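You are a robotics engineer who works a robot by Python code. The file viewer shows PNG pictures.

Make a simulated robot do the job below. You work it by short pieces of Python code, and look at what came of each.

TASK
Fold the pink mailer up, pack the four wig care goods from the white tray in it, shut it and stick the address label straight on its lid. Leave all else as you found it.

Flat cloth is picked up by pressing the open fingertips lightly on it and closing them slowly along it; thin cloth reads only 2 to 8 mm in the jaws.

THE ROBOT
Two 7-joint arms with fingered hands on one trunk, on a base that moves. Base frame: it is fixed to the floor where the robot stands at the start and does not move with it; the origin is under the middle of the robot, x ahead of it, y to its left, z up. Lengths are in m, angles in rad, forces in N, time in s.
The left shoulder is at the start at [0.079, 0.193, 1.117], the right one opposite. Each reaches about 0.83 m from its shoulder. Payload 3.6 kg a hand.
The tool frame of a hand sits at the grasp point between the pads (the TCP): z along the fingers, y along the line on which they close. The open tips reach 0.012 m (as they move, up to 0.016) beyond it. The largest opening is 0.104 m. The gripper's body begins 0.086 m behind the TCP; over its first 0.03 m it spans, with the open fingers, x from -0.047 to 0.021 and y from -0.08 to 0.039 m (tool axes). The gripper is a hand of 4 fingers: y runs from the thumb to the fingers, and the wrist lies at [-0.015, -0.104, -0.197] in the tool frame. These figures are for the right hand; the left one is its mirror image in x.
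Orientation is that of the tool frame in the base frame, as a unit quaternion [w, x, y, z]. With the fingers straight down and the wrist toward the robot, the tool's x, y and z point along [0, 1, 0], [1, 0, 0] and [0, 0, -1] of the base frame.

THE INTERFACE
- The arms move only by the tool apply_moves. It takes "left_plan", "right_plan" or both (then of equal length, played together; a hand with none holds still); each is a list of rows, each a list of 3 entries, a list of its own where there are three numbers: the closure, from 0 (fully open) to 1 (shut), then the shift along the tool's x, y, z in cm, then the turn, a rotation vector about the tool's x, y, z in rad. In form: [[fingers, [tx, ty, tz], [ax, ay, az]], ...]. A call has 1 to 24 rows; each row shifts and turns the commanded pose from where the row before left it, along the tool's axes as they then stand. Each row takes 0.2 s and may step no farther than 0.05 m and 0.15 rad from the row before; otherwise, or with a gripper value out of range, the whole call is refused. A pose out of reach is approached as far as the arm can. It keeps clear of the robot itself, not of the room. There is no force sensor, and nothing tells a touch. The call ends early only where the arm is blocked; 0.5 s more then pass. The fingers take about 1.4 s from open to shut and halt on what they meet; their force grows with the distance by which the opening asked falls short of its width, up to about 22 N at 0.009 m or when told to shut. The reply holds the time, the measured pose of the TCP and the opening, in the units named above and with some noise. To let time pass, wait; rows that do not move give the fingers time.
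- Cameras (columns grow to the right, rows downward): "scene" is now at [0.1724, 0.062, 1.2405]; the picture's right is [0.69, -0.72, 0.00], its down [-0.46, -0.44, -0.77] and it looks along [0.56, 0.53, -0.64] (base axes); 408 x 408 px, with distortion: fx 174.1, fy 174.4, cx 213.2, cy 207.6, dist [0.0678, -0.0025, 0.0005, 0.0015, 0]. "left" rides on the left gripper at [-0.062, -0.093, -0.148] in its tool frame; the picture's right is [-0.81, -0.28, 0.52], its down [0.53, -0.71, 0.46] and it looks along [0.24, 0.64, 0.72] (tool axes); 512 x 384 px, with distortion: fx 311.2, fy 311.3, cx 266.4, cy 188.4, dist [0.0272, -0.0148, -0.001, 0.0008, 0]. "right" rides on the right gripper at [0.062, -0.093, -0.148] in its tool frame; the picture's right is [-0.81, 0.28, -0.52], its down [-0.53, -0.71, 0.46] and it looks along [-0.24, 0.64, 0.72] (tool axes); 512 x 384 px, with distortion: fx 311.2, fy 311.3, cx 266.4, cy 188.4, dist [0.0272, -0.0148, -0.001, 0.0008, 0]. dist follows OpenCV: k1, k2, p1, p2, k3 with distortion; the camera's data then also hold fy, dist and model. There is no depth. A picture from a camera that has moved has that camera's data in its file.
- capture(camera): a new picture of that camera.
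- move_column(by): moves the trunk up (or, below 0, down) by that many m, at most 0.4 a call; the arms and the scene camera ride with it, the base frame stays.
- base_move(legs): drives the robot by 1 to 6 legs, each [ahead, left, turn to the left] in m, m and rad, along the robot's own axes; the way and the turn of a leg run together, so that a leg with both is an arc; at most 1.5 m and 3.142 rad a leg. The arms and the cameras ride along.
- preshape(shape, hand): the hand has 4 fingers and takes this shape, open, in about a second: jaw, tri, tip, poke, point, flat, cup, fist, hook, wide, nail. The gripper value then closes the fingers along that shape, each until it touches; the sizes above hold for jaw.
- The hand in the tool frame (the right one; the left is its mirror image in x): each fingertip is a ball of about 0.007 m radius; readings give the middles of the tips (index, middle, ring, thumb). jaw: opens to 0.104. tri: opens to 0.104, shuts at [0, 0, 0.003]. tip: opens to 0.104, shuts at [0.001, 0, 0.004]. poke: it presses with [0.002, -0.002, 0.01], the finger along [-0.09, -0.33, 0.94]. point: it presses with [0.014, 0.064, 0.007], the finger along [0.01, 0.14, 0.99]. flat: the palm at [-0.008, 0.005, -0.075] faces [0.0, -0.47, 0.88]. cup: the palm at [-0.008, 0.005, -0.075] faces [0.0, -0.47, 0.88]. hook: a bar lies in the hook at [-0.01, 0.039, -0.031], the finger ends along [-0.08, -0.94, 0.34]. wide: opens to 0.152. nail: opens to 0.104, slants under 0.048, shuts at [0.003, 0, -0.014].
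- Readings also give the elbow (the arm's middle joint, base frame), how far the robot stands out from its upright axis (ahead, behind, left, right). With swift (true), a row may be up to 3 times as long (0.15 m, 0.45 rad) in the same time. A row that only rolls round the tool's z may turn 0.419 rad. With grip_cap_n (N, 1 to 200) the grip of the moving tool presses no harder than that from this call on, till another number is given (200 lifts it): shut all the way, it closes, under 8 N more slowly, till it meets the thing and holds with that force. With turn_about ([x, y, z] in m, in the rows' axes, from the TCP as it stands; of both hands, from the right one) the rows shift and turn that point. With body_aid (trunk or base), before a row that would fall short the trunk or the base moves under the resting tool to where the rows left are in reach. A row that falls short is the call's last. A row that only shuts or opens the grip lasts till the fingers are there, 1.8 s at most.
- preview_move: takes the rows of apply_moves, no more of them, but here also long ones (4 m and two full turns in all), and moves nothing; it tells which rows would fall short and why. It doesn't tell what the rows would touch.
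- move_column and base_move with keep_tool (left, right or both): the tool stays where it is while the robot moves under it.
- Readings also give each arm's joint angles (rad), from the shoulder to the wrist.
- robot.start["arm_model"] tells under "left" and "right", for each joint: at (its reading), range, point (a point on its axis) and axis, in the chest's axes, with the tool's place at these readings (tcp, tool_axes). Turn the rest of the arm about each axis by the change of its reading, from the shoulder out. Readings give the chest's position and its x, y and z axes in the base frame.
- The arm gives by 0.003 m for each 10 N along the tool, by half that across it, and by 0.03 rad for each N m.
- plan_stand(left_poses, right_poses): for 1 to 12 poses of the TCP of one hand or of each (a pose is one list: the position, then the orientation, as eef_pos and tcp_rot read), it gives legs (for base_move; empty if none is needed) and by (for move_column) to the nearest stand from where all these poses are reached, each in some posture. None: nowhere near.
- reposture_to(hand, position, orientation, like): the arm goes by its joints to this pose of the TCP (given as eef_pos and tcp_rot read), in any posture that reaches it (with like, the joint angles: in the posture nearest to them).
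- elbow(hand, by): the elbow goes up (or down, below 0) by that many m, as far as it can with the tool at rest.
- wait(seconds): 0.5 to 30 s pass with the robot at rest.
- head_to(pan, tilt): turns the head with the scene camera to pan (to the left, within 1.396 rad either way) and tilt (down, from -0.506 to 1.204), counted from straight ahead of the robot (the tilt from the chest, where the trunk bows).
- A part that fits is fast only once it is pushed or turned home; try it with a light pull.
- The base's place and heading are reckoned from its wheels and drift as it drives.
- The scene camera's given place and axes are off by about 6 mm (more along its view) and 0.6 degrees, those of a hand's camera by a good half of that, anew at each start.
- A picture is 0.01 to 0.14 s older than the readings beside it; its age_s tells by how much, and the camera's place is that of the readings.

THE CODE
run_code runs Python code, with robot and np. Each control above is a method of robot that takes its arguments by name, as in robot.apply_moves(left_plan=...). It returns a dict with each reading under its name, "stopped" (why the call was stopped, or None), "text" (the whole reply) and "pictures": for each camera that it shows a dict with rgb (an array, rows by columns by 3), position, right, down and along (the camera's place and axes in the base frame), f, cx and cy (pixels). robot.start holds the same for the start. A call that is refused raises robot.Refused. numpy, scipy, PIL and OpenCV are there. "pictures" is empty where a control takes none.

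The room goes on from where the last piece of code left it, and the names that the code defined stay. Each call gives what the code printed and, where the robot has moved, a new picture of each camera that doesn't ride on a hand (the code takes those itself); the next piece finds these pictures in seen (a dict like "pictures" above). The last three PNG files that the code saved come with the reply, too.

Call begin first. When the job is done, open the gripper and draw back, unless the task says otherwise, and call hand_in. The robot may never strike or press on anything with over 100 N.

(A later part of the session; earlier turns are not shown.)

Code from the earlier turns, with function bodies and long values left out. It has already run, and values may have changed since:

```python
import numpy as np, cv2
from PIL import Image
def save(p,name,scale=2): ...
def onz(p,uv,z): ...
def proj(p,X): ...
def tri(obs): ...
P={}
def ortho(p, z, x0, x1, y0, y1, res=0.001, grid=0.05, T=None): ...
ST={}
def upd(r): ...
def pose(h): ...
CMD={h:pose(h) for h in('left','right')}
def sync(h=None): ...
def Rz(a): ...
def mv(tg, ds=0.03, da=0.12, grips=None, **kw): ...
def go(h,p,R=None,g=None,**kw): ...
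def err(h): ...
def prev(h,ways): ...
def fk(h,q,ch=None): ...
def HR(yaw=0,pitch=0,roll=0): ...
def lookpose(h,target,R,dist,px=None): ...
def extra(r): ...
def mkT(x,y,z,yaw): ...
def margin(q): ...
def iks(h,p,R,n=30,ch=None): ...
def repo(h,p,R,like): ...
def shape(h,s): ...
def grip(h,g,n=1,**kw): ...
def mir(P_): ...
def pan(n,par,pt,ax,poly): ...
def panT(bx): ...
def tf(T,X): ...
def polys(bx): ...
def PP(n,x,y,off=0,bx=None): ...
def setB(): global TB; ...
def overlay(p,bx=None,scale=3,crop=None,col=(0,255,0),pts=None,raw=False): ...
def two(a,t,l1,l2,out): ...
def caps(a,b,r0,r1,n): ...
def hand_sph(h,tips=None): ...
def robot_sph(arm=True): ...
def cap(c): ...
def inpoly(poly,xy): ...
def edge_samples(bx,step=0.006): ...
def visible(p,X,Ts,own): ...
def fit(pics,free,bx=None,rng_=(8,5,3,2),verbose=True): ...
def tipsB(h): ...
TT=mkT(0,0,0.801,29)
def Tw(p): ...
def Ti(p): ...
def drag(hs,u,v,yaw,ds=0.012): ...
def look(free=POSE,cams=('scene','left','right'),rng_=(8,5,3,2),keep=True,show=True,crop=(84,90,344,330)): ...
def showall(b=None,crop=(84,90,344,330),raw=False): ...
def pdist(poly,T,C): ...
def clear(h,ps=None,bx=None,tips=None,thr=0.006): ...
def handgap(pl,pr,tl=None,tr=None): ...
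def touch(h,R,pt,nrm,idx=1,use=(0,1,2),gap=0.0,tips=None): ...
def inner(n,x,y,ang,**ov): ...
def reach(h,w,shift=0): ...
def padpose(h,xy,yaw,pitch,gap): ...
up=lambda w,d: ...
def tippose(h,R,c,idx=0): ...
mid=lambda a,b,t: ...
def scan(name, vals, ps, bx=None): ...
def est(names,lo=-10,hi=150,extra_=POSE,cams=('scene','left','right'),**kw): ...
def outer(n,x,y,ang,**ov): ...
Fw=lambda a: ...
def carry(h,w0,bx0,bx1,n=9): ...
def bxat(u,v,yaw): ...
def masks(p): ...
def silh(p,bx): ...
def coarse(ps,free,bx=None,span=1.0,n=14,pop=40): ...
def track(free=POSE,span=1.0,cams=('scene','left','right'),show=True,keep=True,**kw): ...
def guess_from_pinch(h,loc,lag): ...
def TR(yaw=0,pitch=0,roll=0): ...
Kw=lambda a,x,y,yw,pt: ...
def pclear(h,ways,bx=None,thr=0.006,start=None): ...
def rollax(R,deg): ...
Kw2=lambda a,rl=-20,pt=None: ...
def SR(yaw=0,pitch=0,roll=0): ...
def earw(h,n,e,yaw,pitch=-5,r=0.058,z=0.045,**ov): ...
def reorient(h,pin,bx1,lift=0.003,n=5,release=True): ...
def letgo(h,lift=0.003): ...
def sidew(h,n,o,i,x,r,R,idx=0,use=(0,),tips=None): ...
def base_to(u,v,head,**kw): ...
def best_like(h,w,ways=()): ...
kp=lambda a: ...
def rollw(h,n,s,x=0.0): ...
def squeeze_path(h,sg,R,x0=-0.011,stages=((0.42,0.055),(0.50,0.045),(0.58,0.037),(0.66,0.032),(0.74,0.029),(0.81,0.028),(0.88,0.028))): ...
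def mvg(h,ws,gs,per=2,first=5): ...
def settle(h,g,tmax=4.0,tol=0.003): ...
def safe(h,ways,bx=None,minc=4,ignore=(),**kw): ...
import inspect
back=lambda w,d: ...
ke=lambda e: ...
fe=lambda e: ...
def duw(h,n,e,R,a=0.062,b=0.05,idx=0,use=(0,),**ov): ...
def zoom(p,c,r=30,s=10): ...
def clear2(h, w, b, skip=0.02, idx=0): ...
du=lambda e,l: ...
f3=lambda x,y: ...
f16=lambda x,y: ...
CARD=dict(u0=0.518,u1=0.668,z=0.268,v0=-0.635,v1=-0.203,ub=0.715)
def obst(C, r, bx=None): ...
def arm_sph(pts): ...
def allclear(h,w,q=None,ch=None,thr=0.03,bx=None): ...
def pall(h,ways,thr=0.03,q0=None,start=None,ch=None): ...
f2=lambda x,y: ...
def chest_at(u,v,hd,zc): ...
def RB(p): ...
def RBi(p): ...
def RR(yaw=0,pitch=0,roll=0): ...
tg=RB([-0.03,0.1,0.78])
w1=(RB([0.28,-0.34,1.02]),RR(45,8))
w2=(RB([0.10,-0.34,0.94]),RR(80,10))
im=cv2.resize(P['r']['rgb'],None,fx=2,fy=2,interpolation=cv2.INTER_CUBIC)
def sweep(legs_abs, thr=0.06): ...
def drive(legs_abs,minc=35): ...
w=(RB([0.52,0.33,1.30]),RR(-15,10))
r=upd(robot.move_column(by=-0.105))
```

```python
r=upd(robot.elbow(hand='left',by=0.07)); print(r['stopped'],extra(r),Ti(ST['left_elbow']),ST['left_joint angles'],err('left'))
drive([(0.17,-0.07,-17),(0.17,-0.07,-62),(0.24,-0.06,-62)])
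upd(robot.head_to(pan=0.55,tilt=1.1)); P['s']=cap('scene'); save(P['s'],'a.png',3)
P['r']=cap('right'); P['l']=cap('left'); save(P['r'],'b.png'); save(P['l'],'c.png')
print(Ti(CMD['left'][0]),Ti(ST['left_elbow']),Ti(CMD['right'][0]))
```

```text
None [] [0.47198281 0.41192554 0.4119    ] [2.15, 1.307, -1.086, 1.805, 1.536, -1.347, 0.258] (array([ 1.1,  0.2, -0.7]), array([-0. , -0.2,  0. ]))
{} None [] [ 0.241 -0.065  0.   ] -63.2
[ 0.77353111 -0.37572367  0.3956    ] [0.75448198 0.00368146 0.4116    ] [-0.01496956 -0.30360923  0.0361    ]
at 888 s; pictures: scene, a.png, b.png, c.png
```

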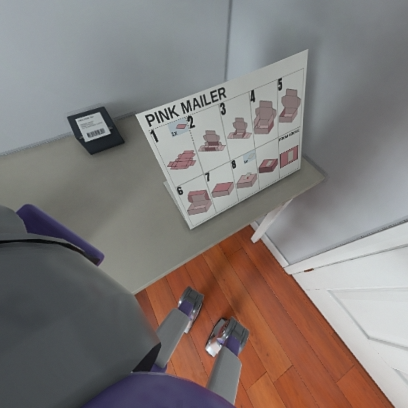

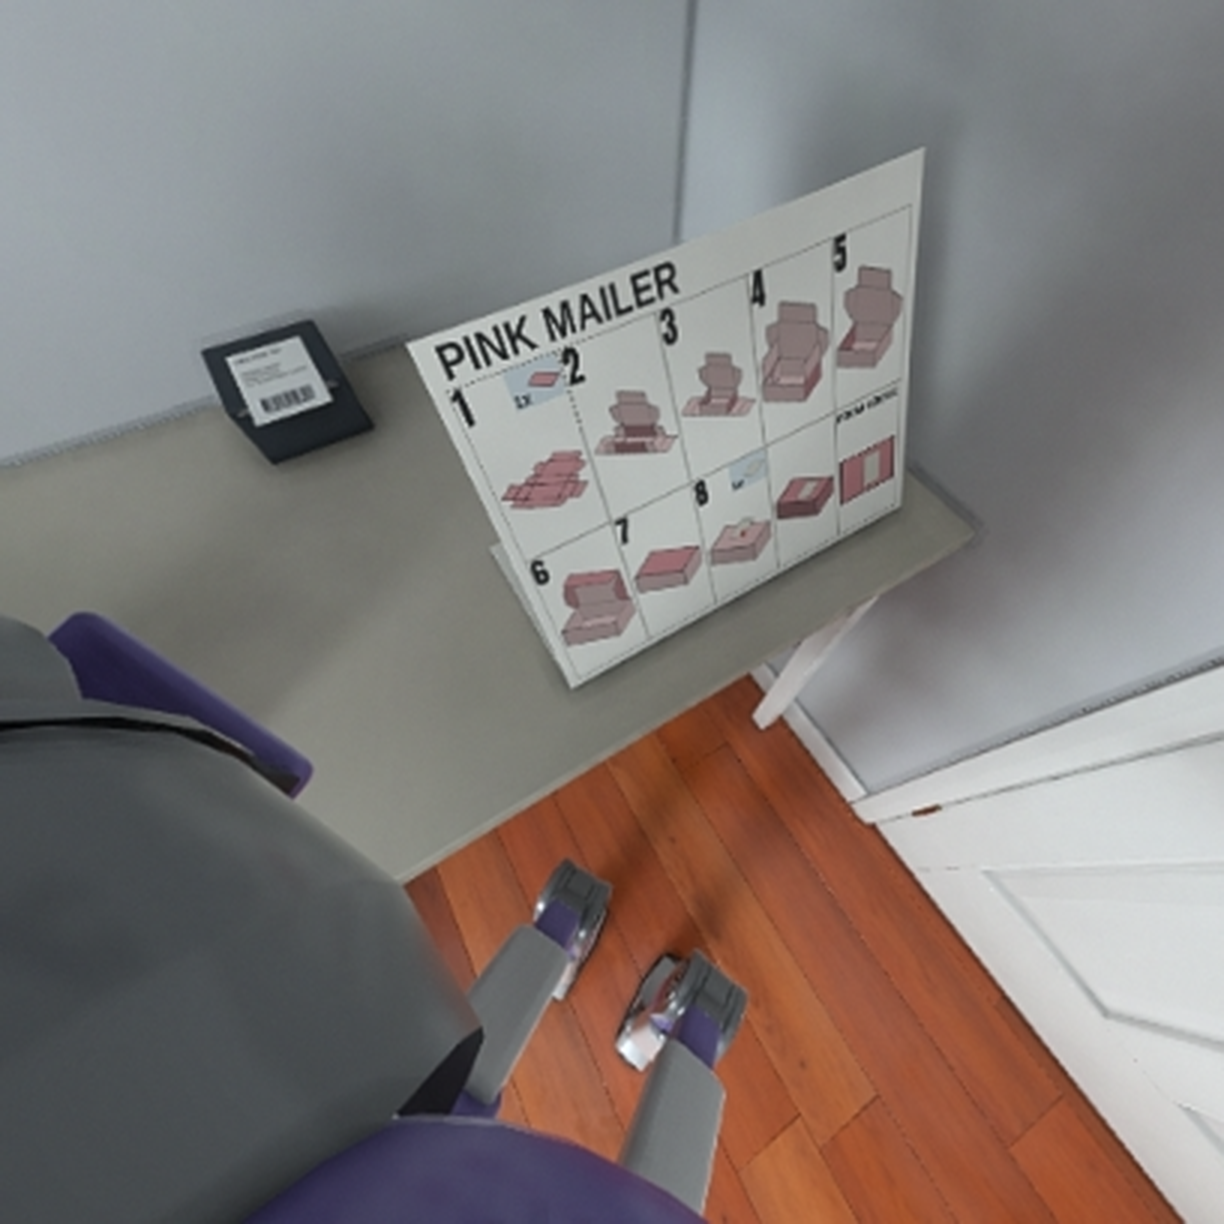

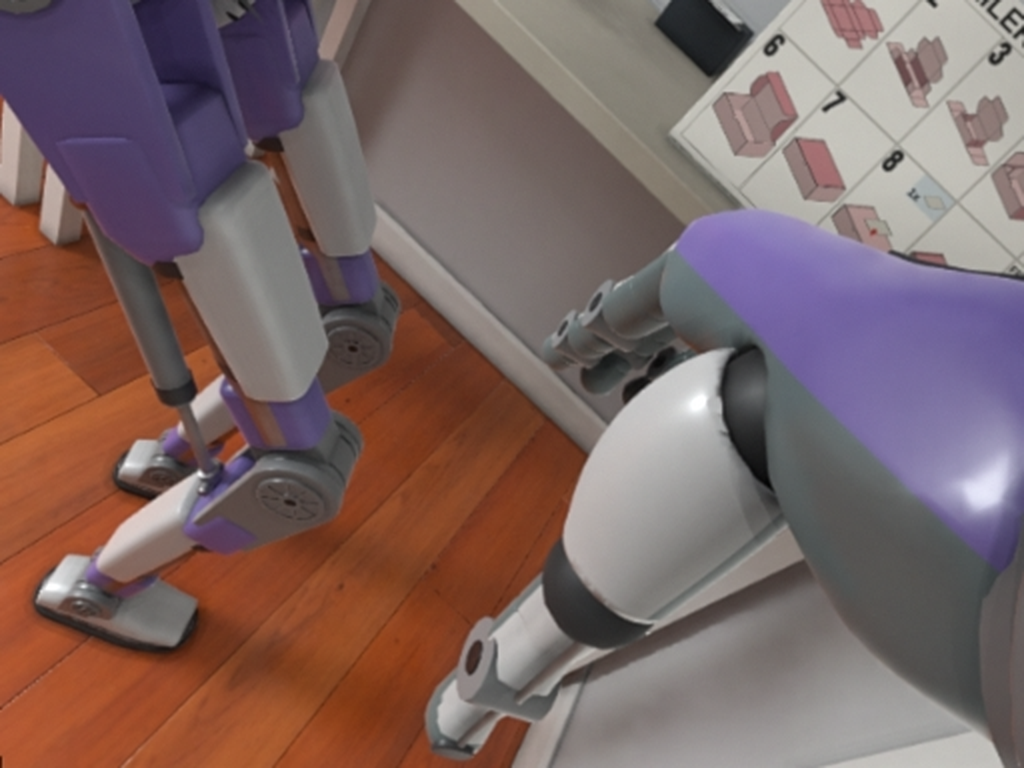

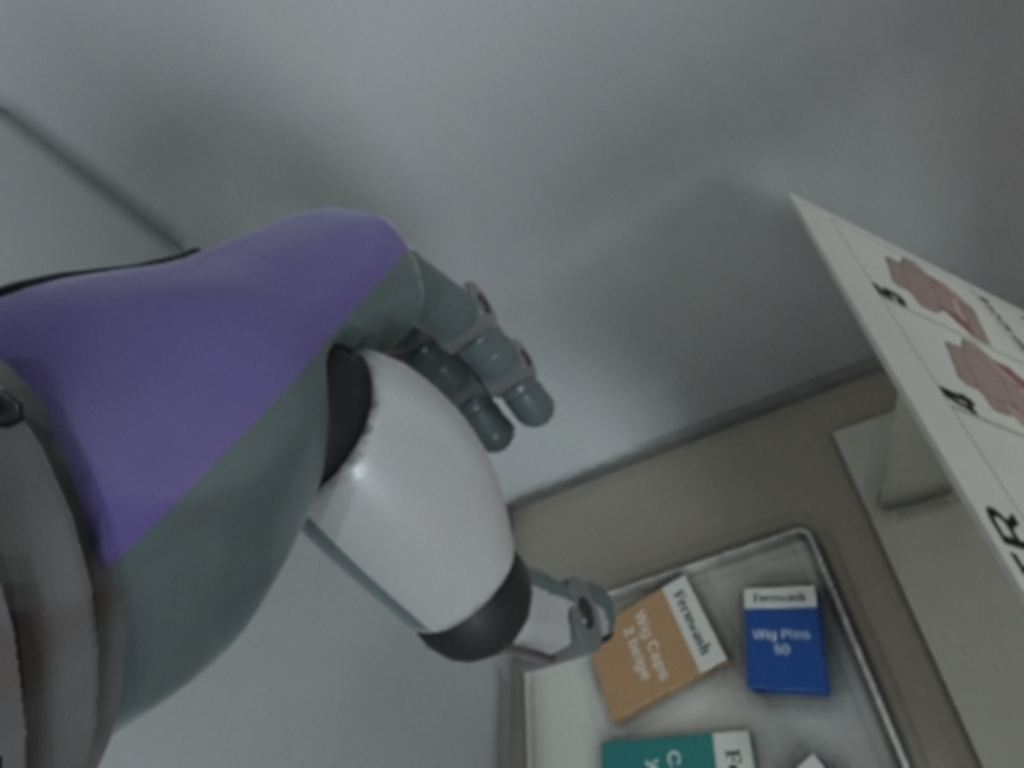

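```python
for n,uv in(('BL',(572,688)),('BR',(902,508)),('corner',(977,535)),('edge',(405,880))): print(n,np.round(Ti(onz(P['s'],[f3(*uv)],0.80)[0]),3))
print('TL',np.round(Ti(onz(P['s'],[f3(405,342)],0.7998+0.265)[0]),3),'TR',np.round(Ti(tri([(P['s'],f3(925,147)),(P['l'],f2(790,192))])[0]),3))
Image.fromarray(ortho(P['l'],0.016,0.70,1.07,-0.60,-0.2,res=0.0005,T=TT)).save('a.png')
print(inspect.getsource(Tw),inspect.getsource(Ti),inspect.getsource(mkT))
```

```text
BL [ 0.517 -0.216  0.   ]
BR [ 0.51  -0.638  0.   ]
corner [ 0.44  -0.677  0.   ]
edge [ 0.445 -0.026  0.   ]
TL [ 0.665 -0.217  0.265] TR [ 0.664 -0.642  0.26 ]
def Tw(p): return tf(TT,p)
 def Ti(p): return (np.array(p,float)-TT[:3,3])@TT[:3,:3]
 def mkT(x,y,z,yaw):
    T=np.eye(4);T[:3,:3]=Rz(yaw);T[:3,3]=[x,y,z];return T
at 888 s; pictures: a.png
```

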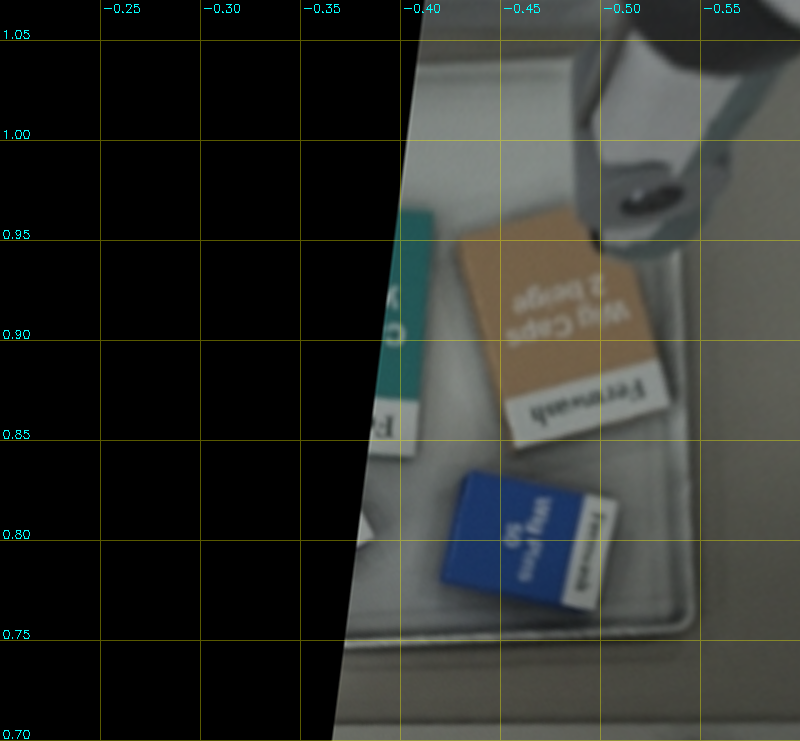

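```python
CARD.update(u0=0.513,u1=0.665,v0=-0.645,v1=-0.214)
drive([(0.28,-0.075,-63.2)])
upd(robot.head_to(pan=0.75,tilt=0.45))
grip('left',0.0)
V=[]
for w in((Tw([0.87,-0.29,0.20]),TR(-85,0)),(Tw([0.89,-0.35,0.08]),TR(-93,0))):
    print(reach('left',w),pall('left',[w],0.06)); safe('left',[w],ignore=('card',)); upd(robot.wait(seconds=0.5)); V.append(cap('left'))
save(V[0],'a.png'); save(V[1],'b.png'); print(ST['left_joint angles'],Ti(ST['left_elbow']))
Image.fromarray(np.hstack([ortho(v,0.008,0.70,1.07,-0.60,-0.2,res=0.0005,T=TT) for v in V])).save('c.png')
```

```text
{} None [] [ 0.278 -0.073  0.   ] -63.0
0.42 ({}, 0.66, array([ 1.82,  1.62, -1.33,  1.8 ,  1.74, -0.97, -0.25]))
0.487 ({}, 0.75, array([ 1.6 ,  1.34, -1.38,  1.46,  1.85, -0.75, -0.59]))
[1.644, 1.347, -1.447, 1.475, 1.855, -0.731, -0.583] [0.78867997 0.0047339  0.3532    ]
at 897 s; pictures: scene, a.png, b.png, c.png
```

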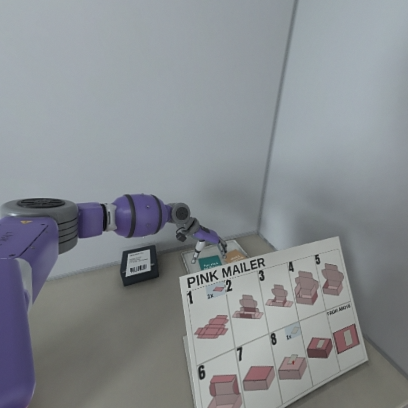

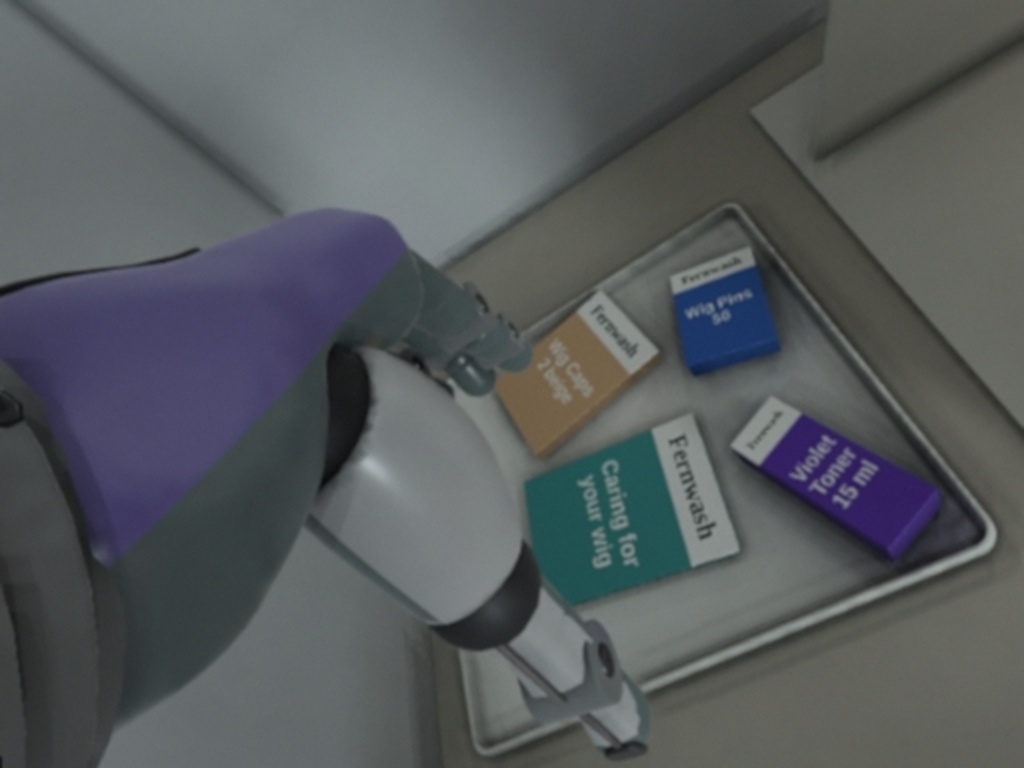

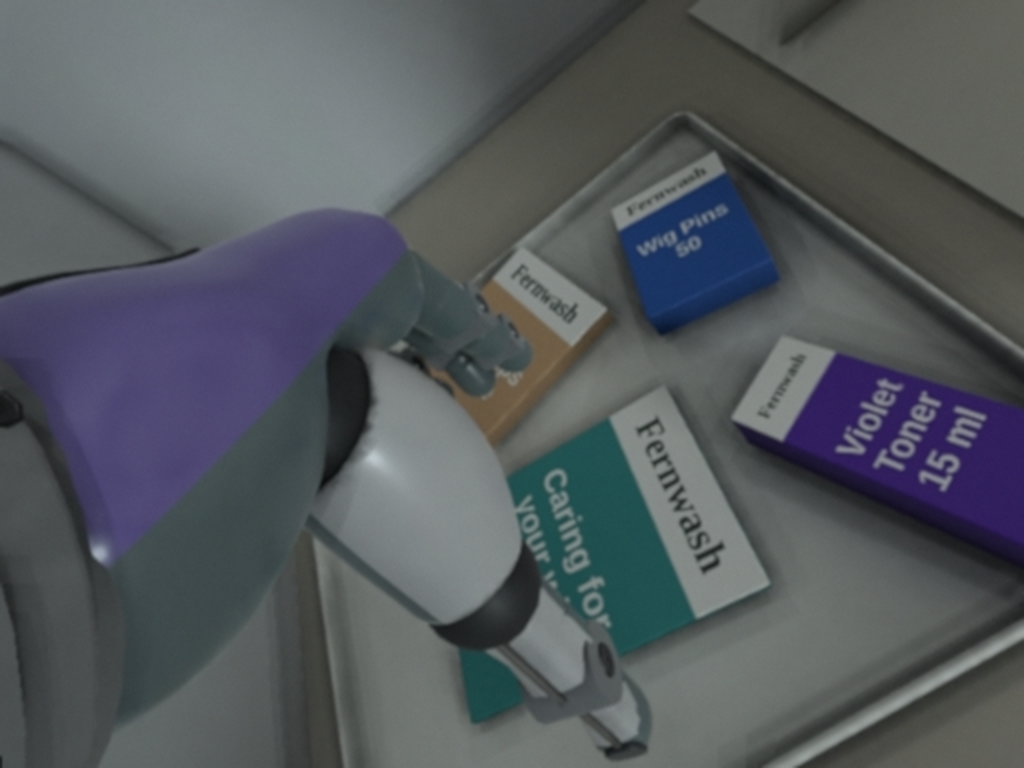

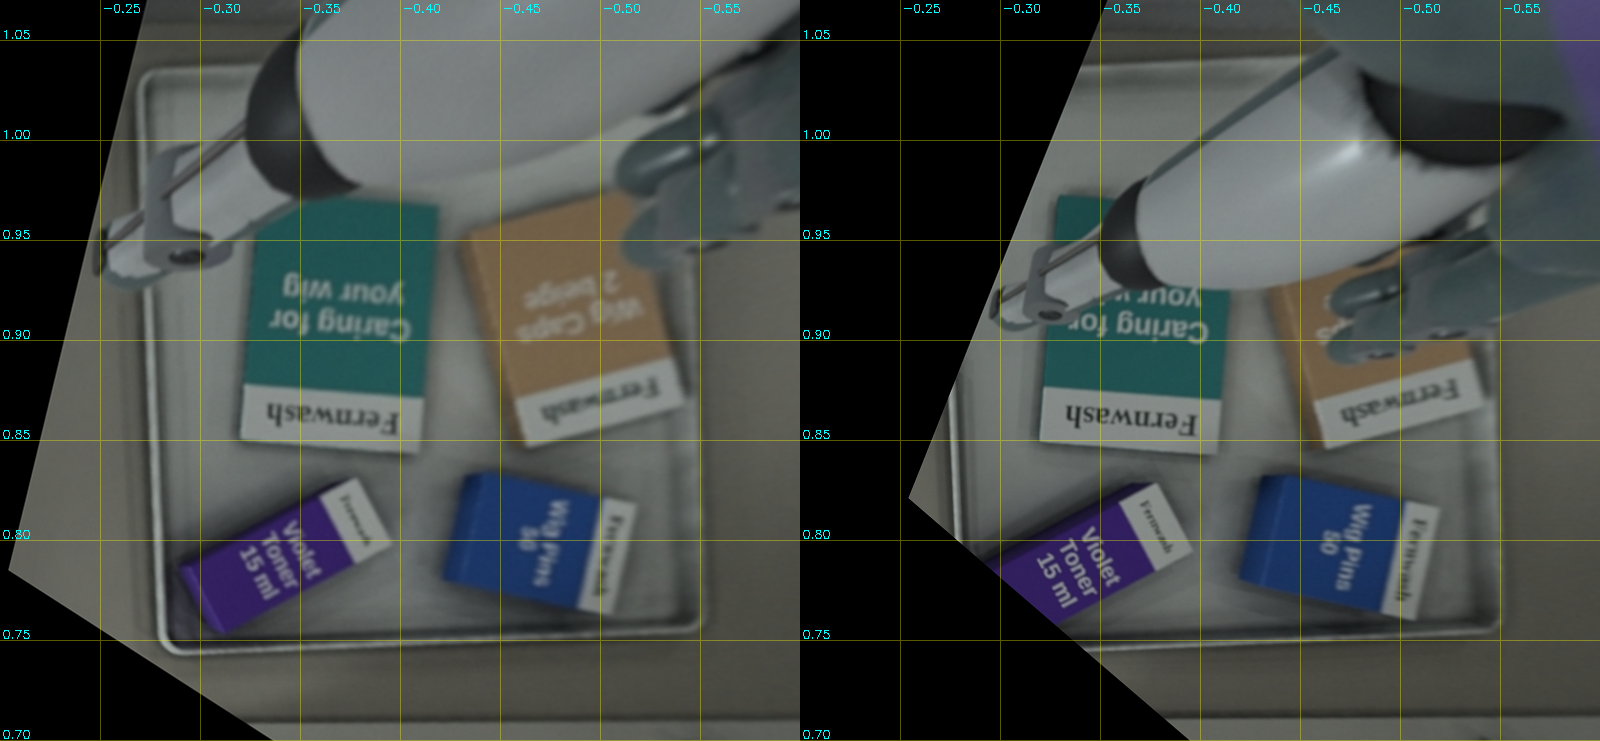

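```python
for n,a,b in(('book',(692,415),(665,386)),('book',(739,550),(769,584)),('caps',(598,291),(521,248)),('caps',(659,351),(608,308)),('pins',(748,247),(715,152)),('pins',(670,278),(612,211)),('toner',(773,396),(784,336)),('toner',(732,444),(733,416)),('rim',(733,206),(685,114)),('plate',(751,111),(690,12))):
    X,r=tri([(V[0],f2(*a)),(V[1],f2(*b))]); print(n,np.round(Ti(X),4),r)
Image.fromarray(np.hstack([zoom(V[1],(355,300),40,10),zoom(V[1],(290,160),40,10)])).save('a.png')
```

```text
book [ 0.8428 -0.4038  0.0134] [array([0.4, 0.1]), array([-0.5, -0.1])]
book [ 0.8485 -0.3154  0.0227] [array([0., 0.]), array([-0. , -0.1])]
caps [ 0.869  -0.542   0.0076] [array([ 0.7, -0.2]), array([-0.9,  0.3])]
caps [ 0.8455 -0.4615  0.0098] [array([ 0.5, -0. ]), array([-0.6,  0.1])]
pins [ 0.7642 -0.4951  0.0183] [array([0.8, 0.2]), array([-1.1, -0.1])]
pins [ 0.8172 -0.5073  0.0173] [array([0.5, 0. ]), array([-0.6,  0.1])]
toner [ 0.797  -0.3855  0.0241] [array([0.2, 0.2]), array([-0.4, -0.2])]
toner [ 0.8279 -0.3682  0.0266] [array([0.3, 0.2]), array([-0.5, -0.3])]
rim [ 0.7567 -0.5454  0.0081] [array([0.6, 0.1]), array([-0.8, -0. ])]
plate [ 0.7061 -0.6369 -0.0023] [array([0.4, 0. ]), array([-0.5, -0. ])]
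at 897 s; pictures: a.png
```

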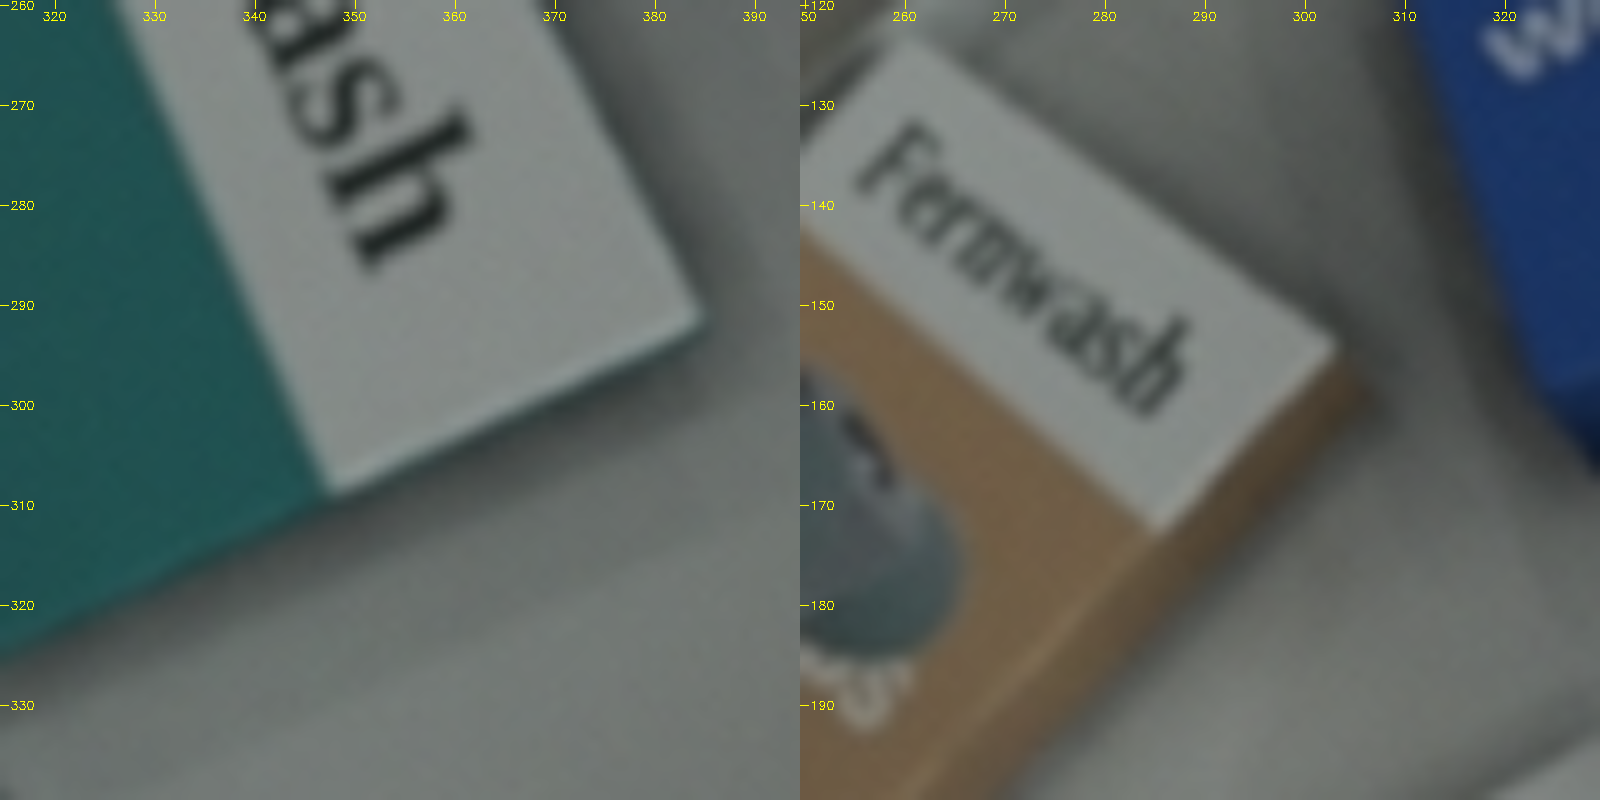

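```python
def tipsT(h):
    p,R=pose(h); return np.round(np.array([Ti(p+R@np.array(t)) for t in ST[h+'_fingertips']]),4)
grip('left',0.05)
Rg=TR(-94.4,0); pg=np.array([0.894,-0.368,0.0])
go('left',Tw(pg+[0,0,0.03]),Rg,ds=0.015)
for z in(0.020,0.016,0.0135,0.0115):
    go('left',Tw(pg+[0,0,z]),Rg,ds=0.004); upd(robot.wait(seconds=0.5)); print(z,err('left'),tipsT('left')[:,2])
print(tipsT('left'),ST['left_width'])
P['l']=cap('left'); save(P['l'],'a.png')
```

```text
0.02 (array([-2.1, -0.2, -0.1]), array([0. , 0. , 0.2])) [0.0148 0.0164 0.0193 0.0175]
0.016 (array([-2.2, -1.1,  1.7]), array([0. , 0. , 0.2])) [0.0126 0.0142 0.0171 0.0153]
0.0135 (array([-3.5, -1.3,  2. ]), array([-0.1, -0.2,  0.2])) [0.0136 0.0114 0.0152 0.0129]
0.0115 (array([-2.2, -1.3,  3.5]), array([-0.5, -0.2, -0.2])) [0.0136 0.0107 0.015  0.012 ]
[[ 0.8809 -0.4237  0.0136]
 [ 0.8982 -0.4243  0.0107]
 [ 0.914  -0.427   0.015 ]
 [ 0.896  -0.3119  0.012 ]] 0.0953
at 904 s; pictures: scene, a.png
```

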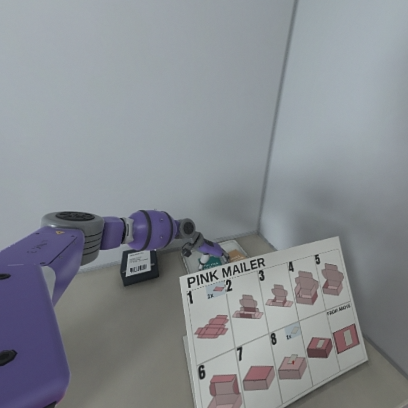

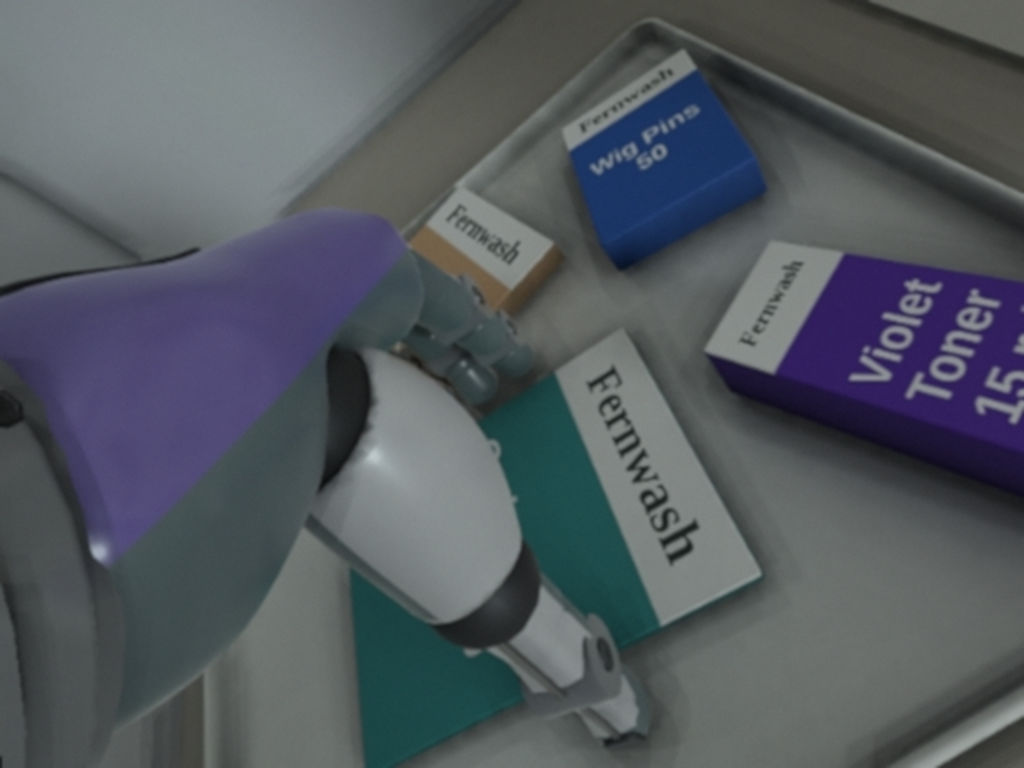

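```python
go('left',Tw(pg+[0,0,0.0128]),Rg,ds=0.004)
grip('left',1.0,grip_cap_n=8); upd(robot.wait(seconds=0.7)); print(ST['left_width'],tipsT('left'),err('left'))
go('left',*up(CMD['left'],0.02),ds=0.004); upd(robot.wait(seconds=0.5)); print(ST['left_width'])
P['l']=cap('left'); save(P['l'],'a.png')
```

```text
0.0854 [[ 0.8814 -0.4156  0.0112]
 [ 0.8988 -0.415   0.0124]
 [ 0.9157 -0.41    0.0164]
 [ 0.8958 -0.3157  0.0132]] (array([-2.5, -1. ,  3.2]), array([-0.3, -0.2, -0.3]))
0.0391
at 908 s; pictures: scene, a.png
```

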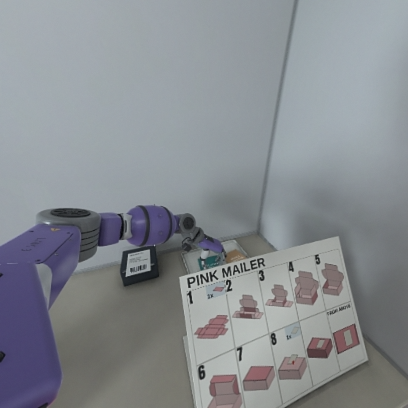

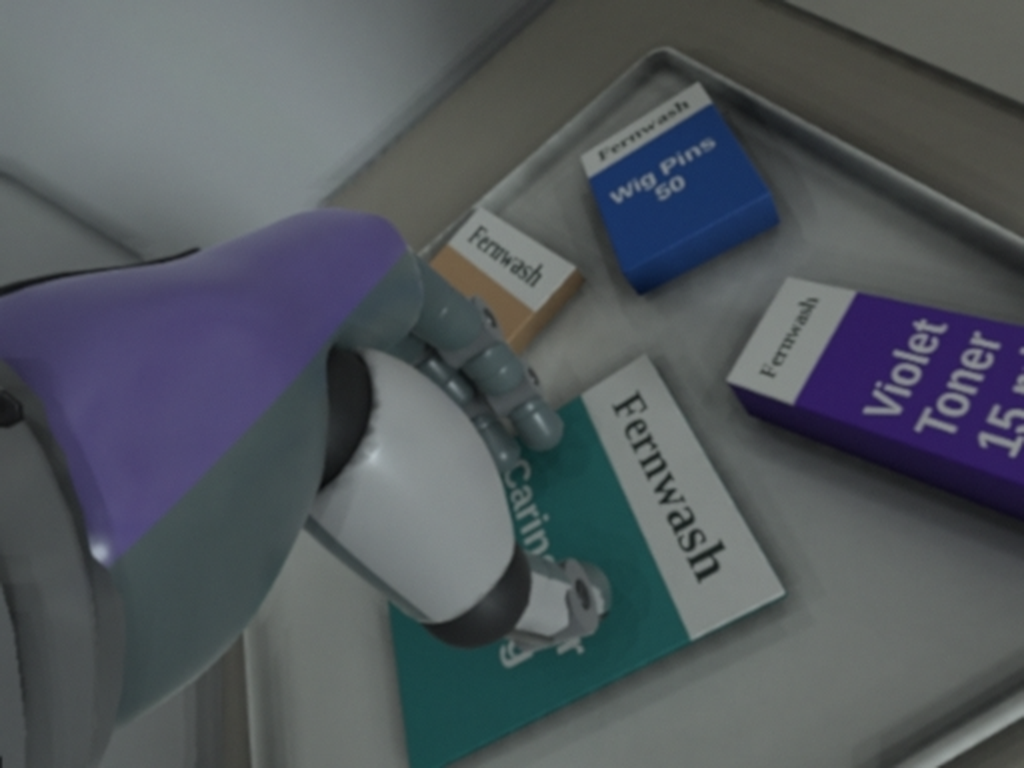

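```python
Image.fromarray(np.hstack([zoom(V[0],(475,270),40,10),zoom(P['l'],(335,50),40,10)])).save('a.png')
go('left',*up(CMD['left'],0.10),ds=0.02)
shape('left','nail')
ims=[]
for g in(0.0,0.3,0.5,0.6,0.8,1.0):
    grip('left',g,n=2,grip_cap_n=200); upd(robot.wait(seconds=0.6)); print(g,ST['left_width'],ST['left_fingertips']); p=cap('left'); ims.append(cv2.resize(p['rgb'][130:384,170:380],None,fx=2.5,fy=2.5,interpolation=cv2.INTER_CUBIC))
Image.fromarray(np.vstack([np.hstack(ims[:3]),np.hstack(ims[3:])])).save('b.png')
```

```text
0.0 0.0971 [[-0.0003, 0.0576, 0.0031], [0.0089, -0.0038, -0.0482], [0.024, -0.007, -0.0551], [-0.0002, -0.0606, 0.0008]]
0.3 0.075 [[-0.0002, 0.0429, 0.005], [0.0089, -0.0038, -0.0482], [0.0255, -0.0066, -0.0553], [0.0006, -0.0436, 0.0033]]
0.5 0.0526 [[-0.0009, 0.0328, -0.0096], [0.009, -0.0045, -0.0474], [0.0239, -0.0065, -0.0551], [-0.0014, -0.0344, -0.0121]]
0.6 0.0411 [[-0.0013, 0.0268, -0.0127], [0.009, -0.0045, -0.0474], [0.0239, -0.0065, -0.0551], [-0.0009, -0.0281, -0.0144]]
0.8 0.0204 [[-0.0034, 0.017, -0.0138], [0.009, -0.0045, -0.0474], [0.0239, -0.0065, -0.0551], [-0.0017, -0.0181, -0.0147]]
1.0 0.0 [[-0.0052, 0.0034, -0.0136], [0.0094, -0.0033, -0.055], [0.0251, -0.0059, -0.0619], [-0.0027, -0.007, -0.0142]]
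at 923 s; pictures: scene, a.png, b.png
```

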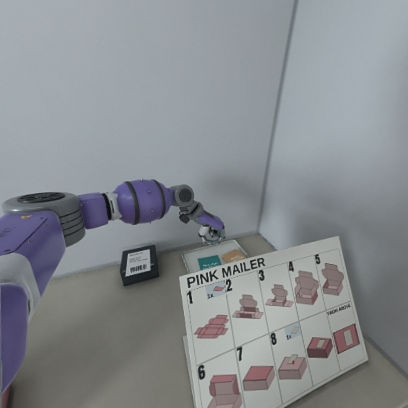

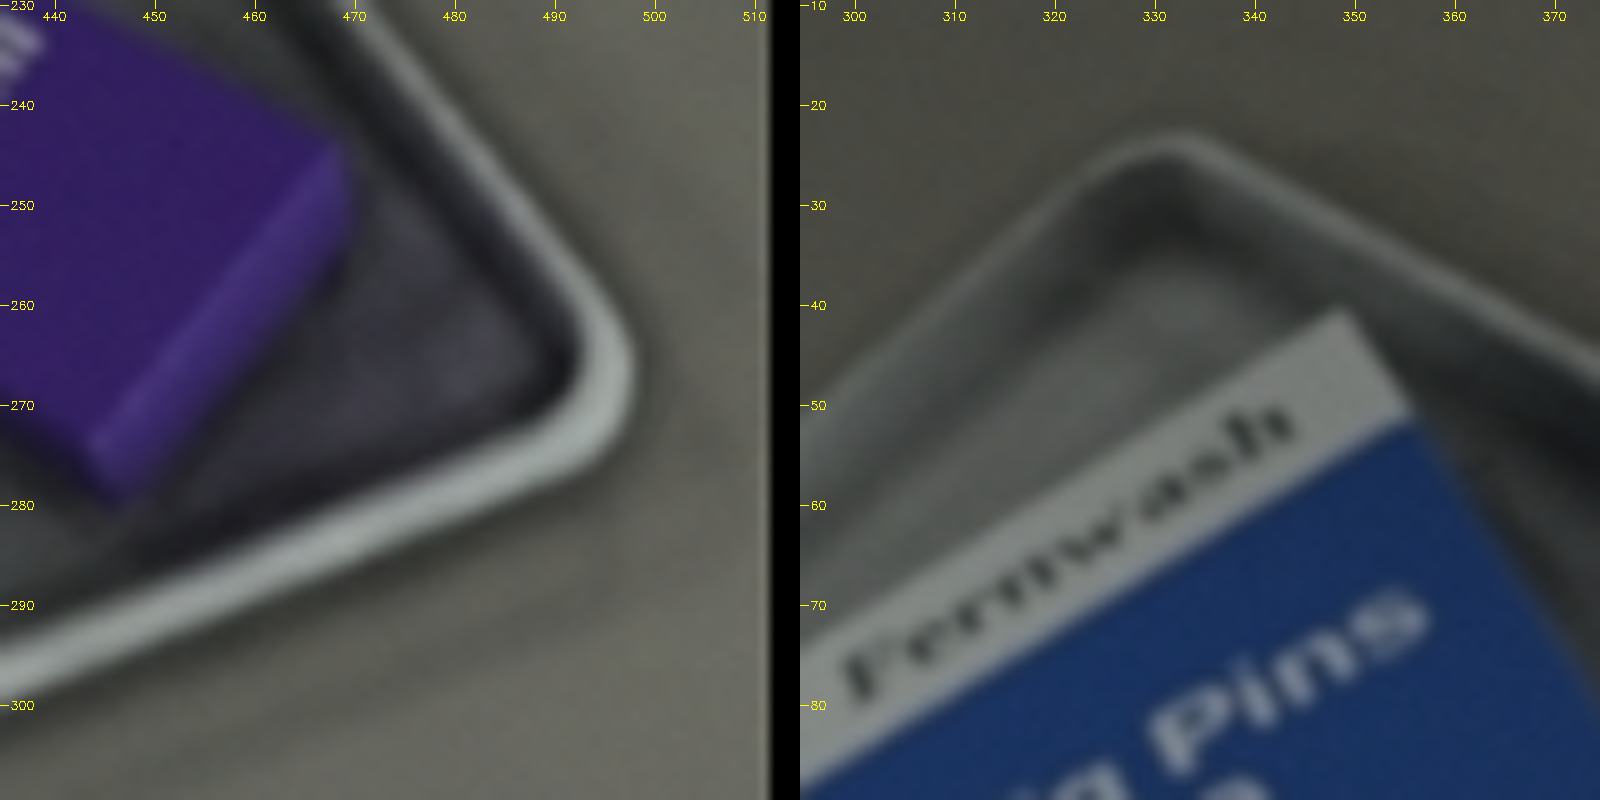

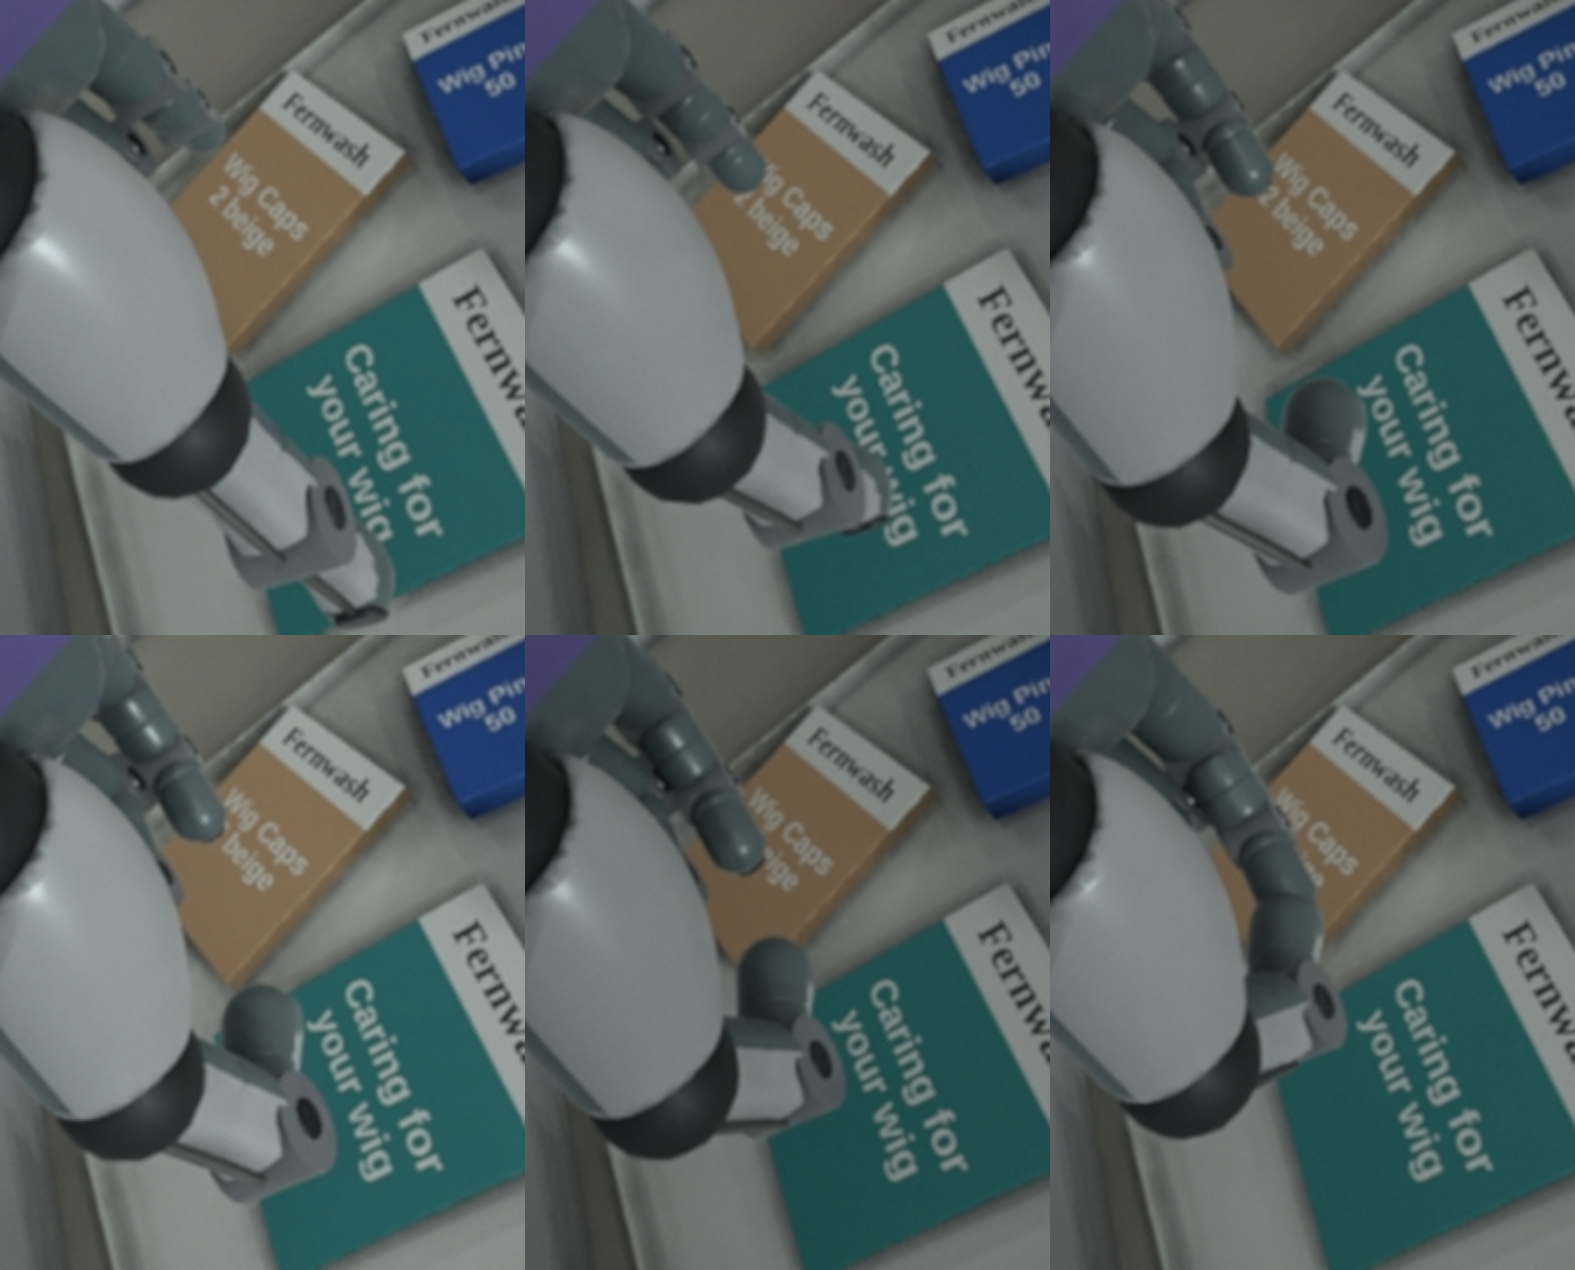

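```python
shape('left','tri'); grip('left',0.05); upd(robot.wait(seconds=0.5)); print(ST['left_fingertips'])
P['l']=cap('left'); Image.fromarray(ortho(P['l'],0.008,0.80,1.0,-0.48,-0.28,res=0.00025,grid=0.02,T=TT)).save('a.png')
Rg=TR(-94.4,0.8); pg=np.array([0.904,-0.367,0.0])
go('left',Tw(pg+[0,0,0.03]),Rg,ds=0.02)
go('left',Tw(pg+[0,0,0.0105]),Rg,ds=0.004); upd(robot.wait(seconds=0.5)); print(err('left'),tipsT('left'))
grip('left',1.0,grip_cap_n=3); upd(robot.wait(seconds=0.7)); print(ST['left_width'],tipsT('left'),err('left'))
for k in range(4):
    go('left',*up(CMD['left'],0.003),ds=0.003); print(ST['left_width'],tipsT('left')[[0,1,3],1:].ravel())
P['l']=cap('left'); save(P['l'],'b.png')
```

```text
[[-0.008, 0.0553, 0.0033], [0.0085, 0.0564, 0.0047], [0.0253, -0.0065, -0.0549], [-0.0007, -0.0573, 0.0014]]
(array([-2.1, -0.5,  3.6]), array([-0.3, -0.5, -0.2])) [[ 0.8895 -0.4209  0.012 ]
 [ 0.9059 -0.4234  0.0107]
 [ 0.9275 -0.3608  0.069 ]
 [ 0.9059 -0.3093  0.0115]]
0.0871 [[ 0.8873 -0.4179  0.0123]
 [ 0.9047 -0.4145  0.0129]
 [ 0.9264 -0.3592  0.0749]
 [ 0.9037 -0.3142  0.0122]] (array([-4.5,  0.1,  5.3]), array([-0.1,  0.3, -0.1]))
0.0868 [-0.4184  0.0125 -0.415   0.0131 -0.3155  0.0122]
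0.0846 [-0.4199  0.0139 -0.4148  0.0145 -0.3202  0.0136]
0.0769 [-0.4167  0.0167 -0.4103  0.0176 -0.3239  0.016 ]
0.0608 [-0.4079  0.0201 -0.3986  0.0192 -0.3307  0.02  ]
at 932 s; pictures: scene, a.png, b.png
```

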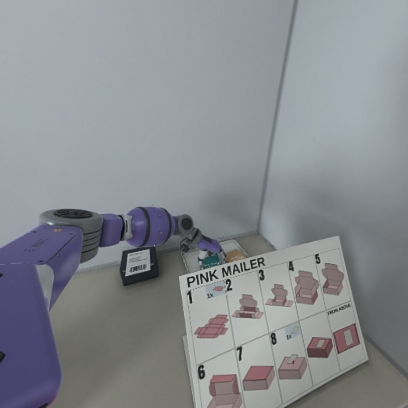

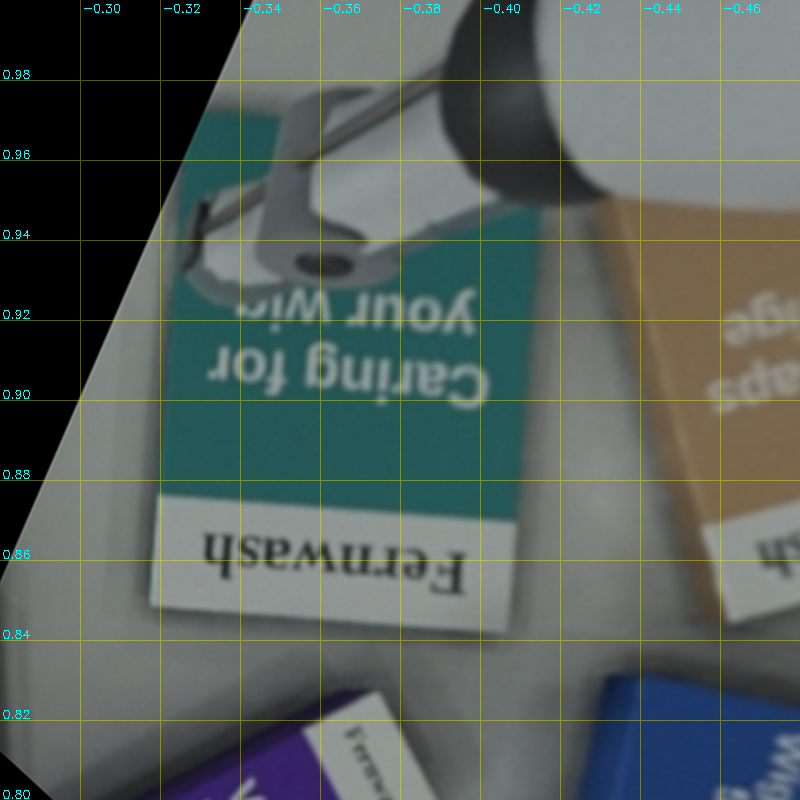

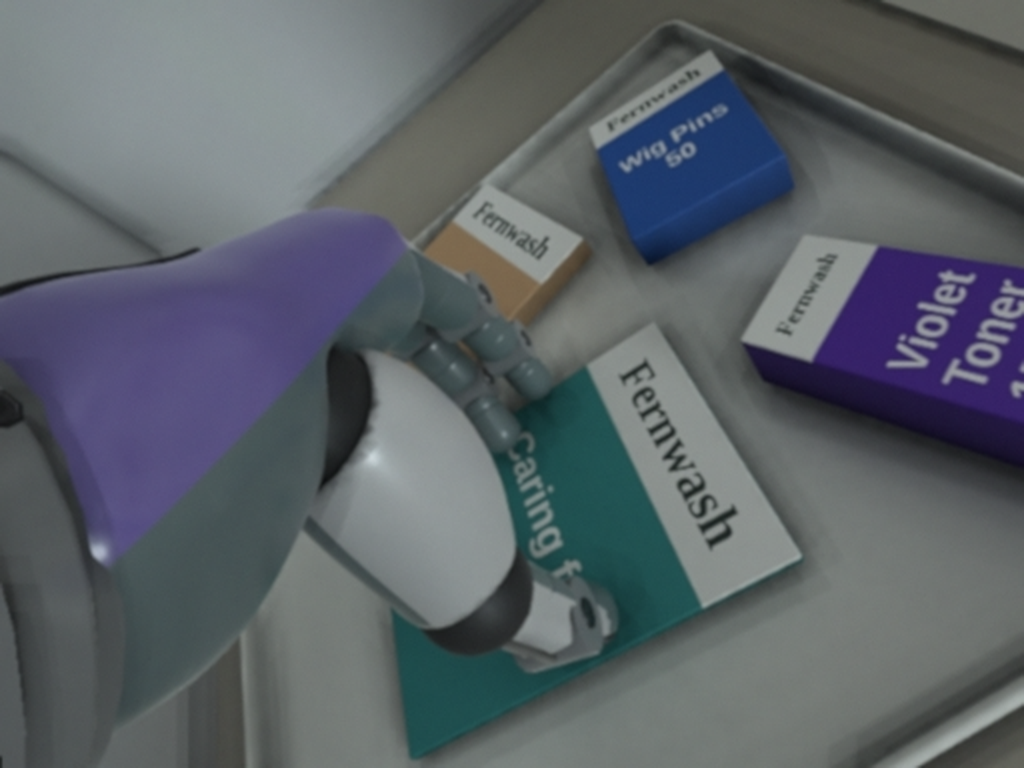

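```python
go('left',*up(CMD['left'],0.02),ds=0.01); grip('left',0.35,n=2,grip_cap_n=200); upd(robot.wait(seconds=0.5)); print(ST['left_fingertips'])
def midpose(h,R,c,ids=(0,1)): return (np.array(c)-R@np.mean([ST[h+'_fingertips'][i] for i in ids],axis=0),R)
R1=TR(-90,-10)
f=lambda v,z,R=R1:midpose('left',R,Tw([0.907,v,z]))
print(pall('left',[f(-0.425,0.04),f(-0.425,0.011)],0.03))
mv({'left':[f(-0.425,0.04)]},ds=0.02); mv({'left':[f(-0.425,0.0112)]},ds=0.005); print(tipsT('left'),err('left'))
mv({'left':[f(-0.378,0.0112,TR(-88,-10))]},ds=0.004); print(tipsT('left'),err('left'))
mv({'left':[f(-0.383,0.015,TR(-88,-10)),(Tw([0.90,-0.30,0.13]),TR(-88,0))]},ds=0.015); upd(robot.wait(seconds=0.5))
P['l']=cap('left'); save(P['l'],'b.png'); Image.fromarray(ortho(P['l'],0.007,0.80,1.0,-0.46,-0.26,res=0.00025,grid=0.02,T=TT)).save('a.png')
```

```text
[[-0.0083, 0.0404, 0.0038], [0.0086, 0.0413, 0.0049], [0.0248, -0.0064, -0.055], [-0.0004, -0.0418, 0.0026]]
({'table': ('f1', 3, 1)}, 1.03, array([ 1.67,  1.07, -1.51,  1.13,  1.76, -0.84, -0.53]))
[[ 0.8947 -0.4225  0.013 ]
 [ 0.9116 -0.4232  0.0117]
 [ 0.928  -0.3867  0.079 ]
 [ 0.9027 -0.3418  0.0286]] (array([-4.4,  0. ,  1.2]), array([ 0. ,  0.2, -0.1]))
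[[ 0.8954 -0.3773  0.0128]
 [ 0.9123 -0.3775  0.0116]
 [ 0.9273 -0.3403  0.0788]
 [ 0.9009 -0.2963  0.0281]] (array([-2.9, -0.9,  0.9]), array([-0.1, -0.2, -0.3]))
at 945 s; pictures: scene, b.png, a.png
```

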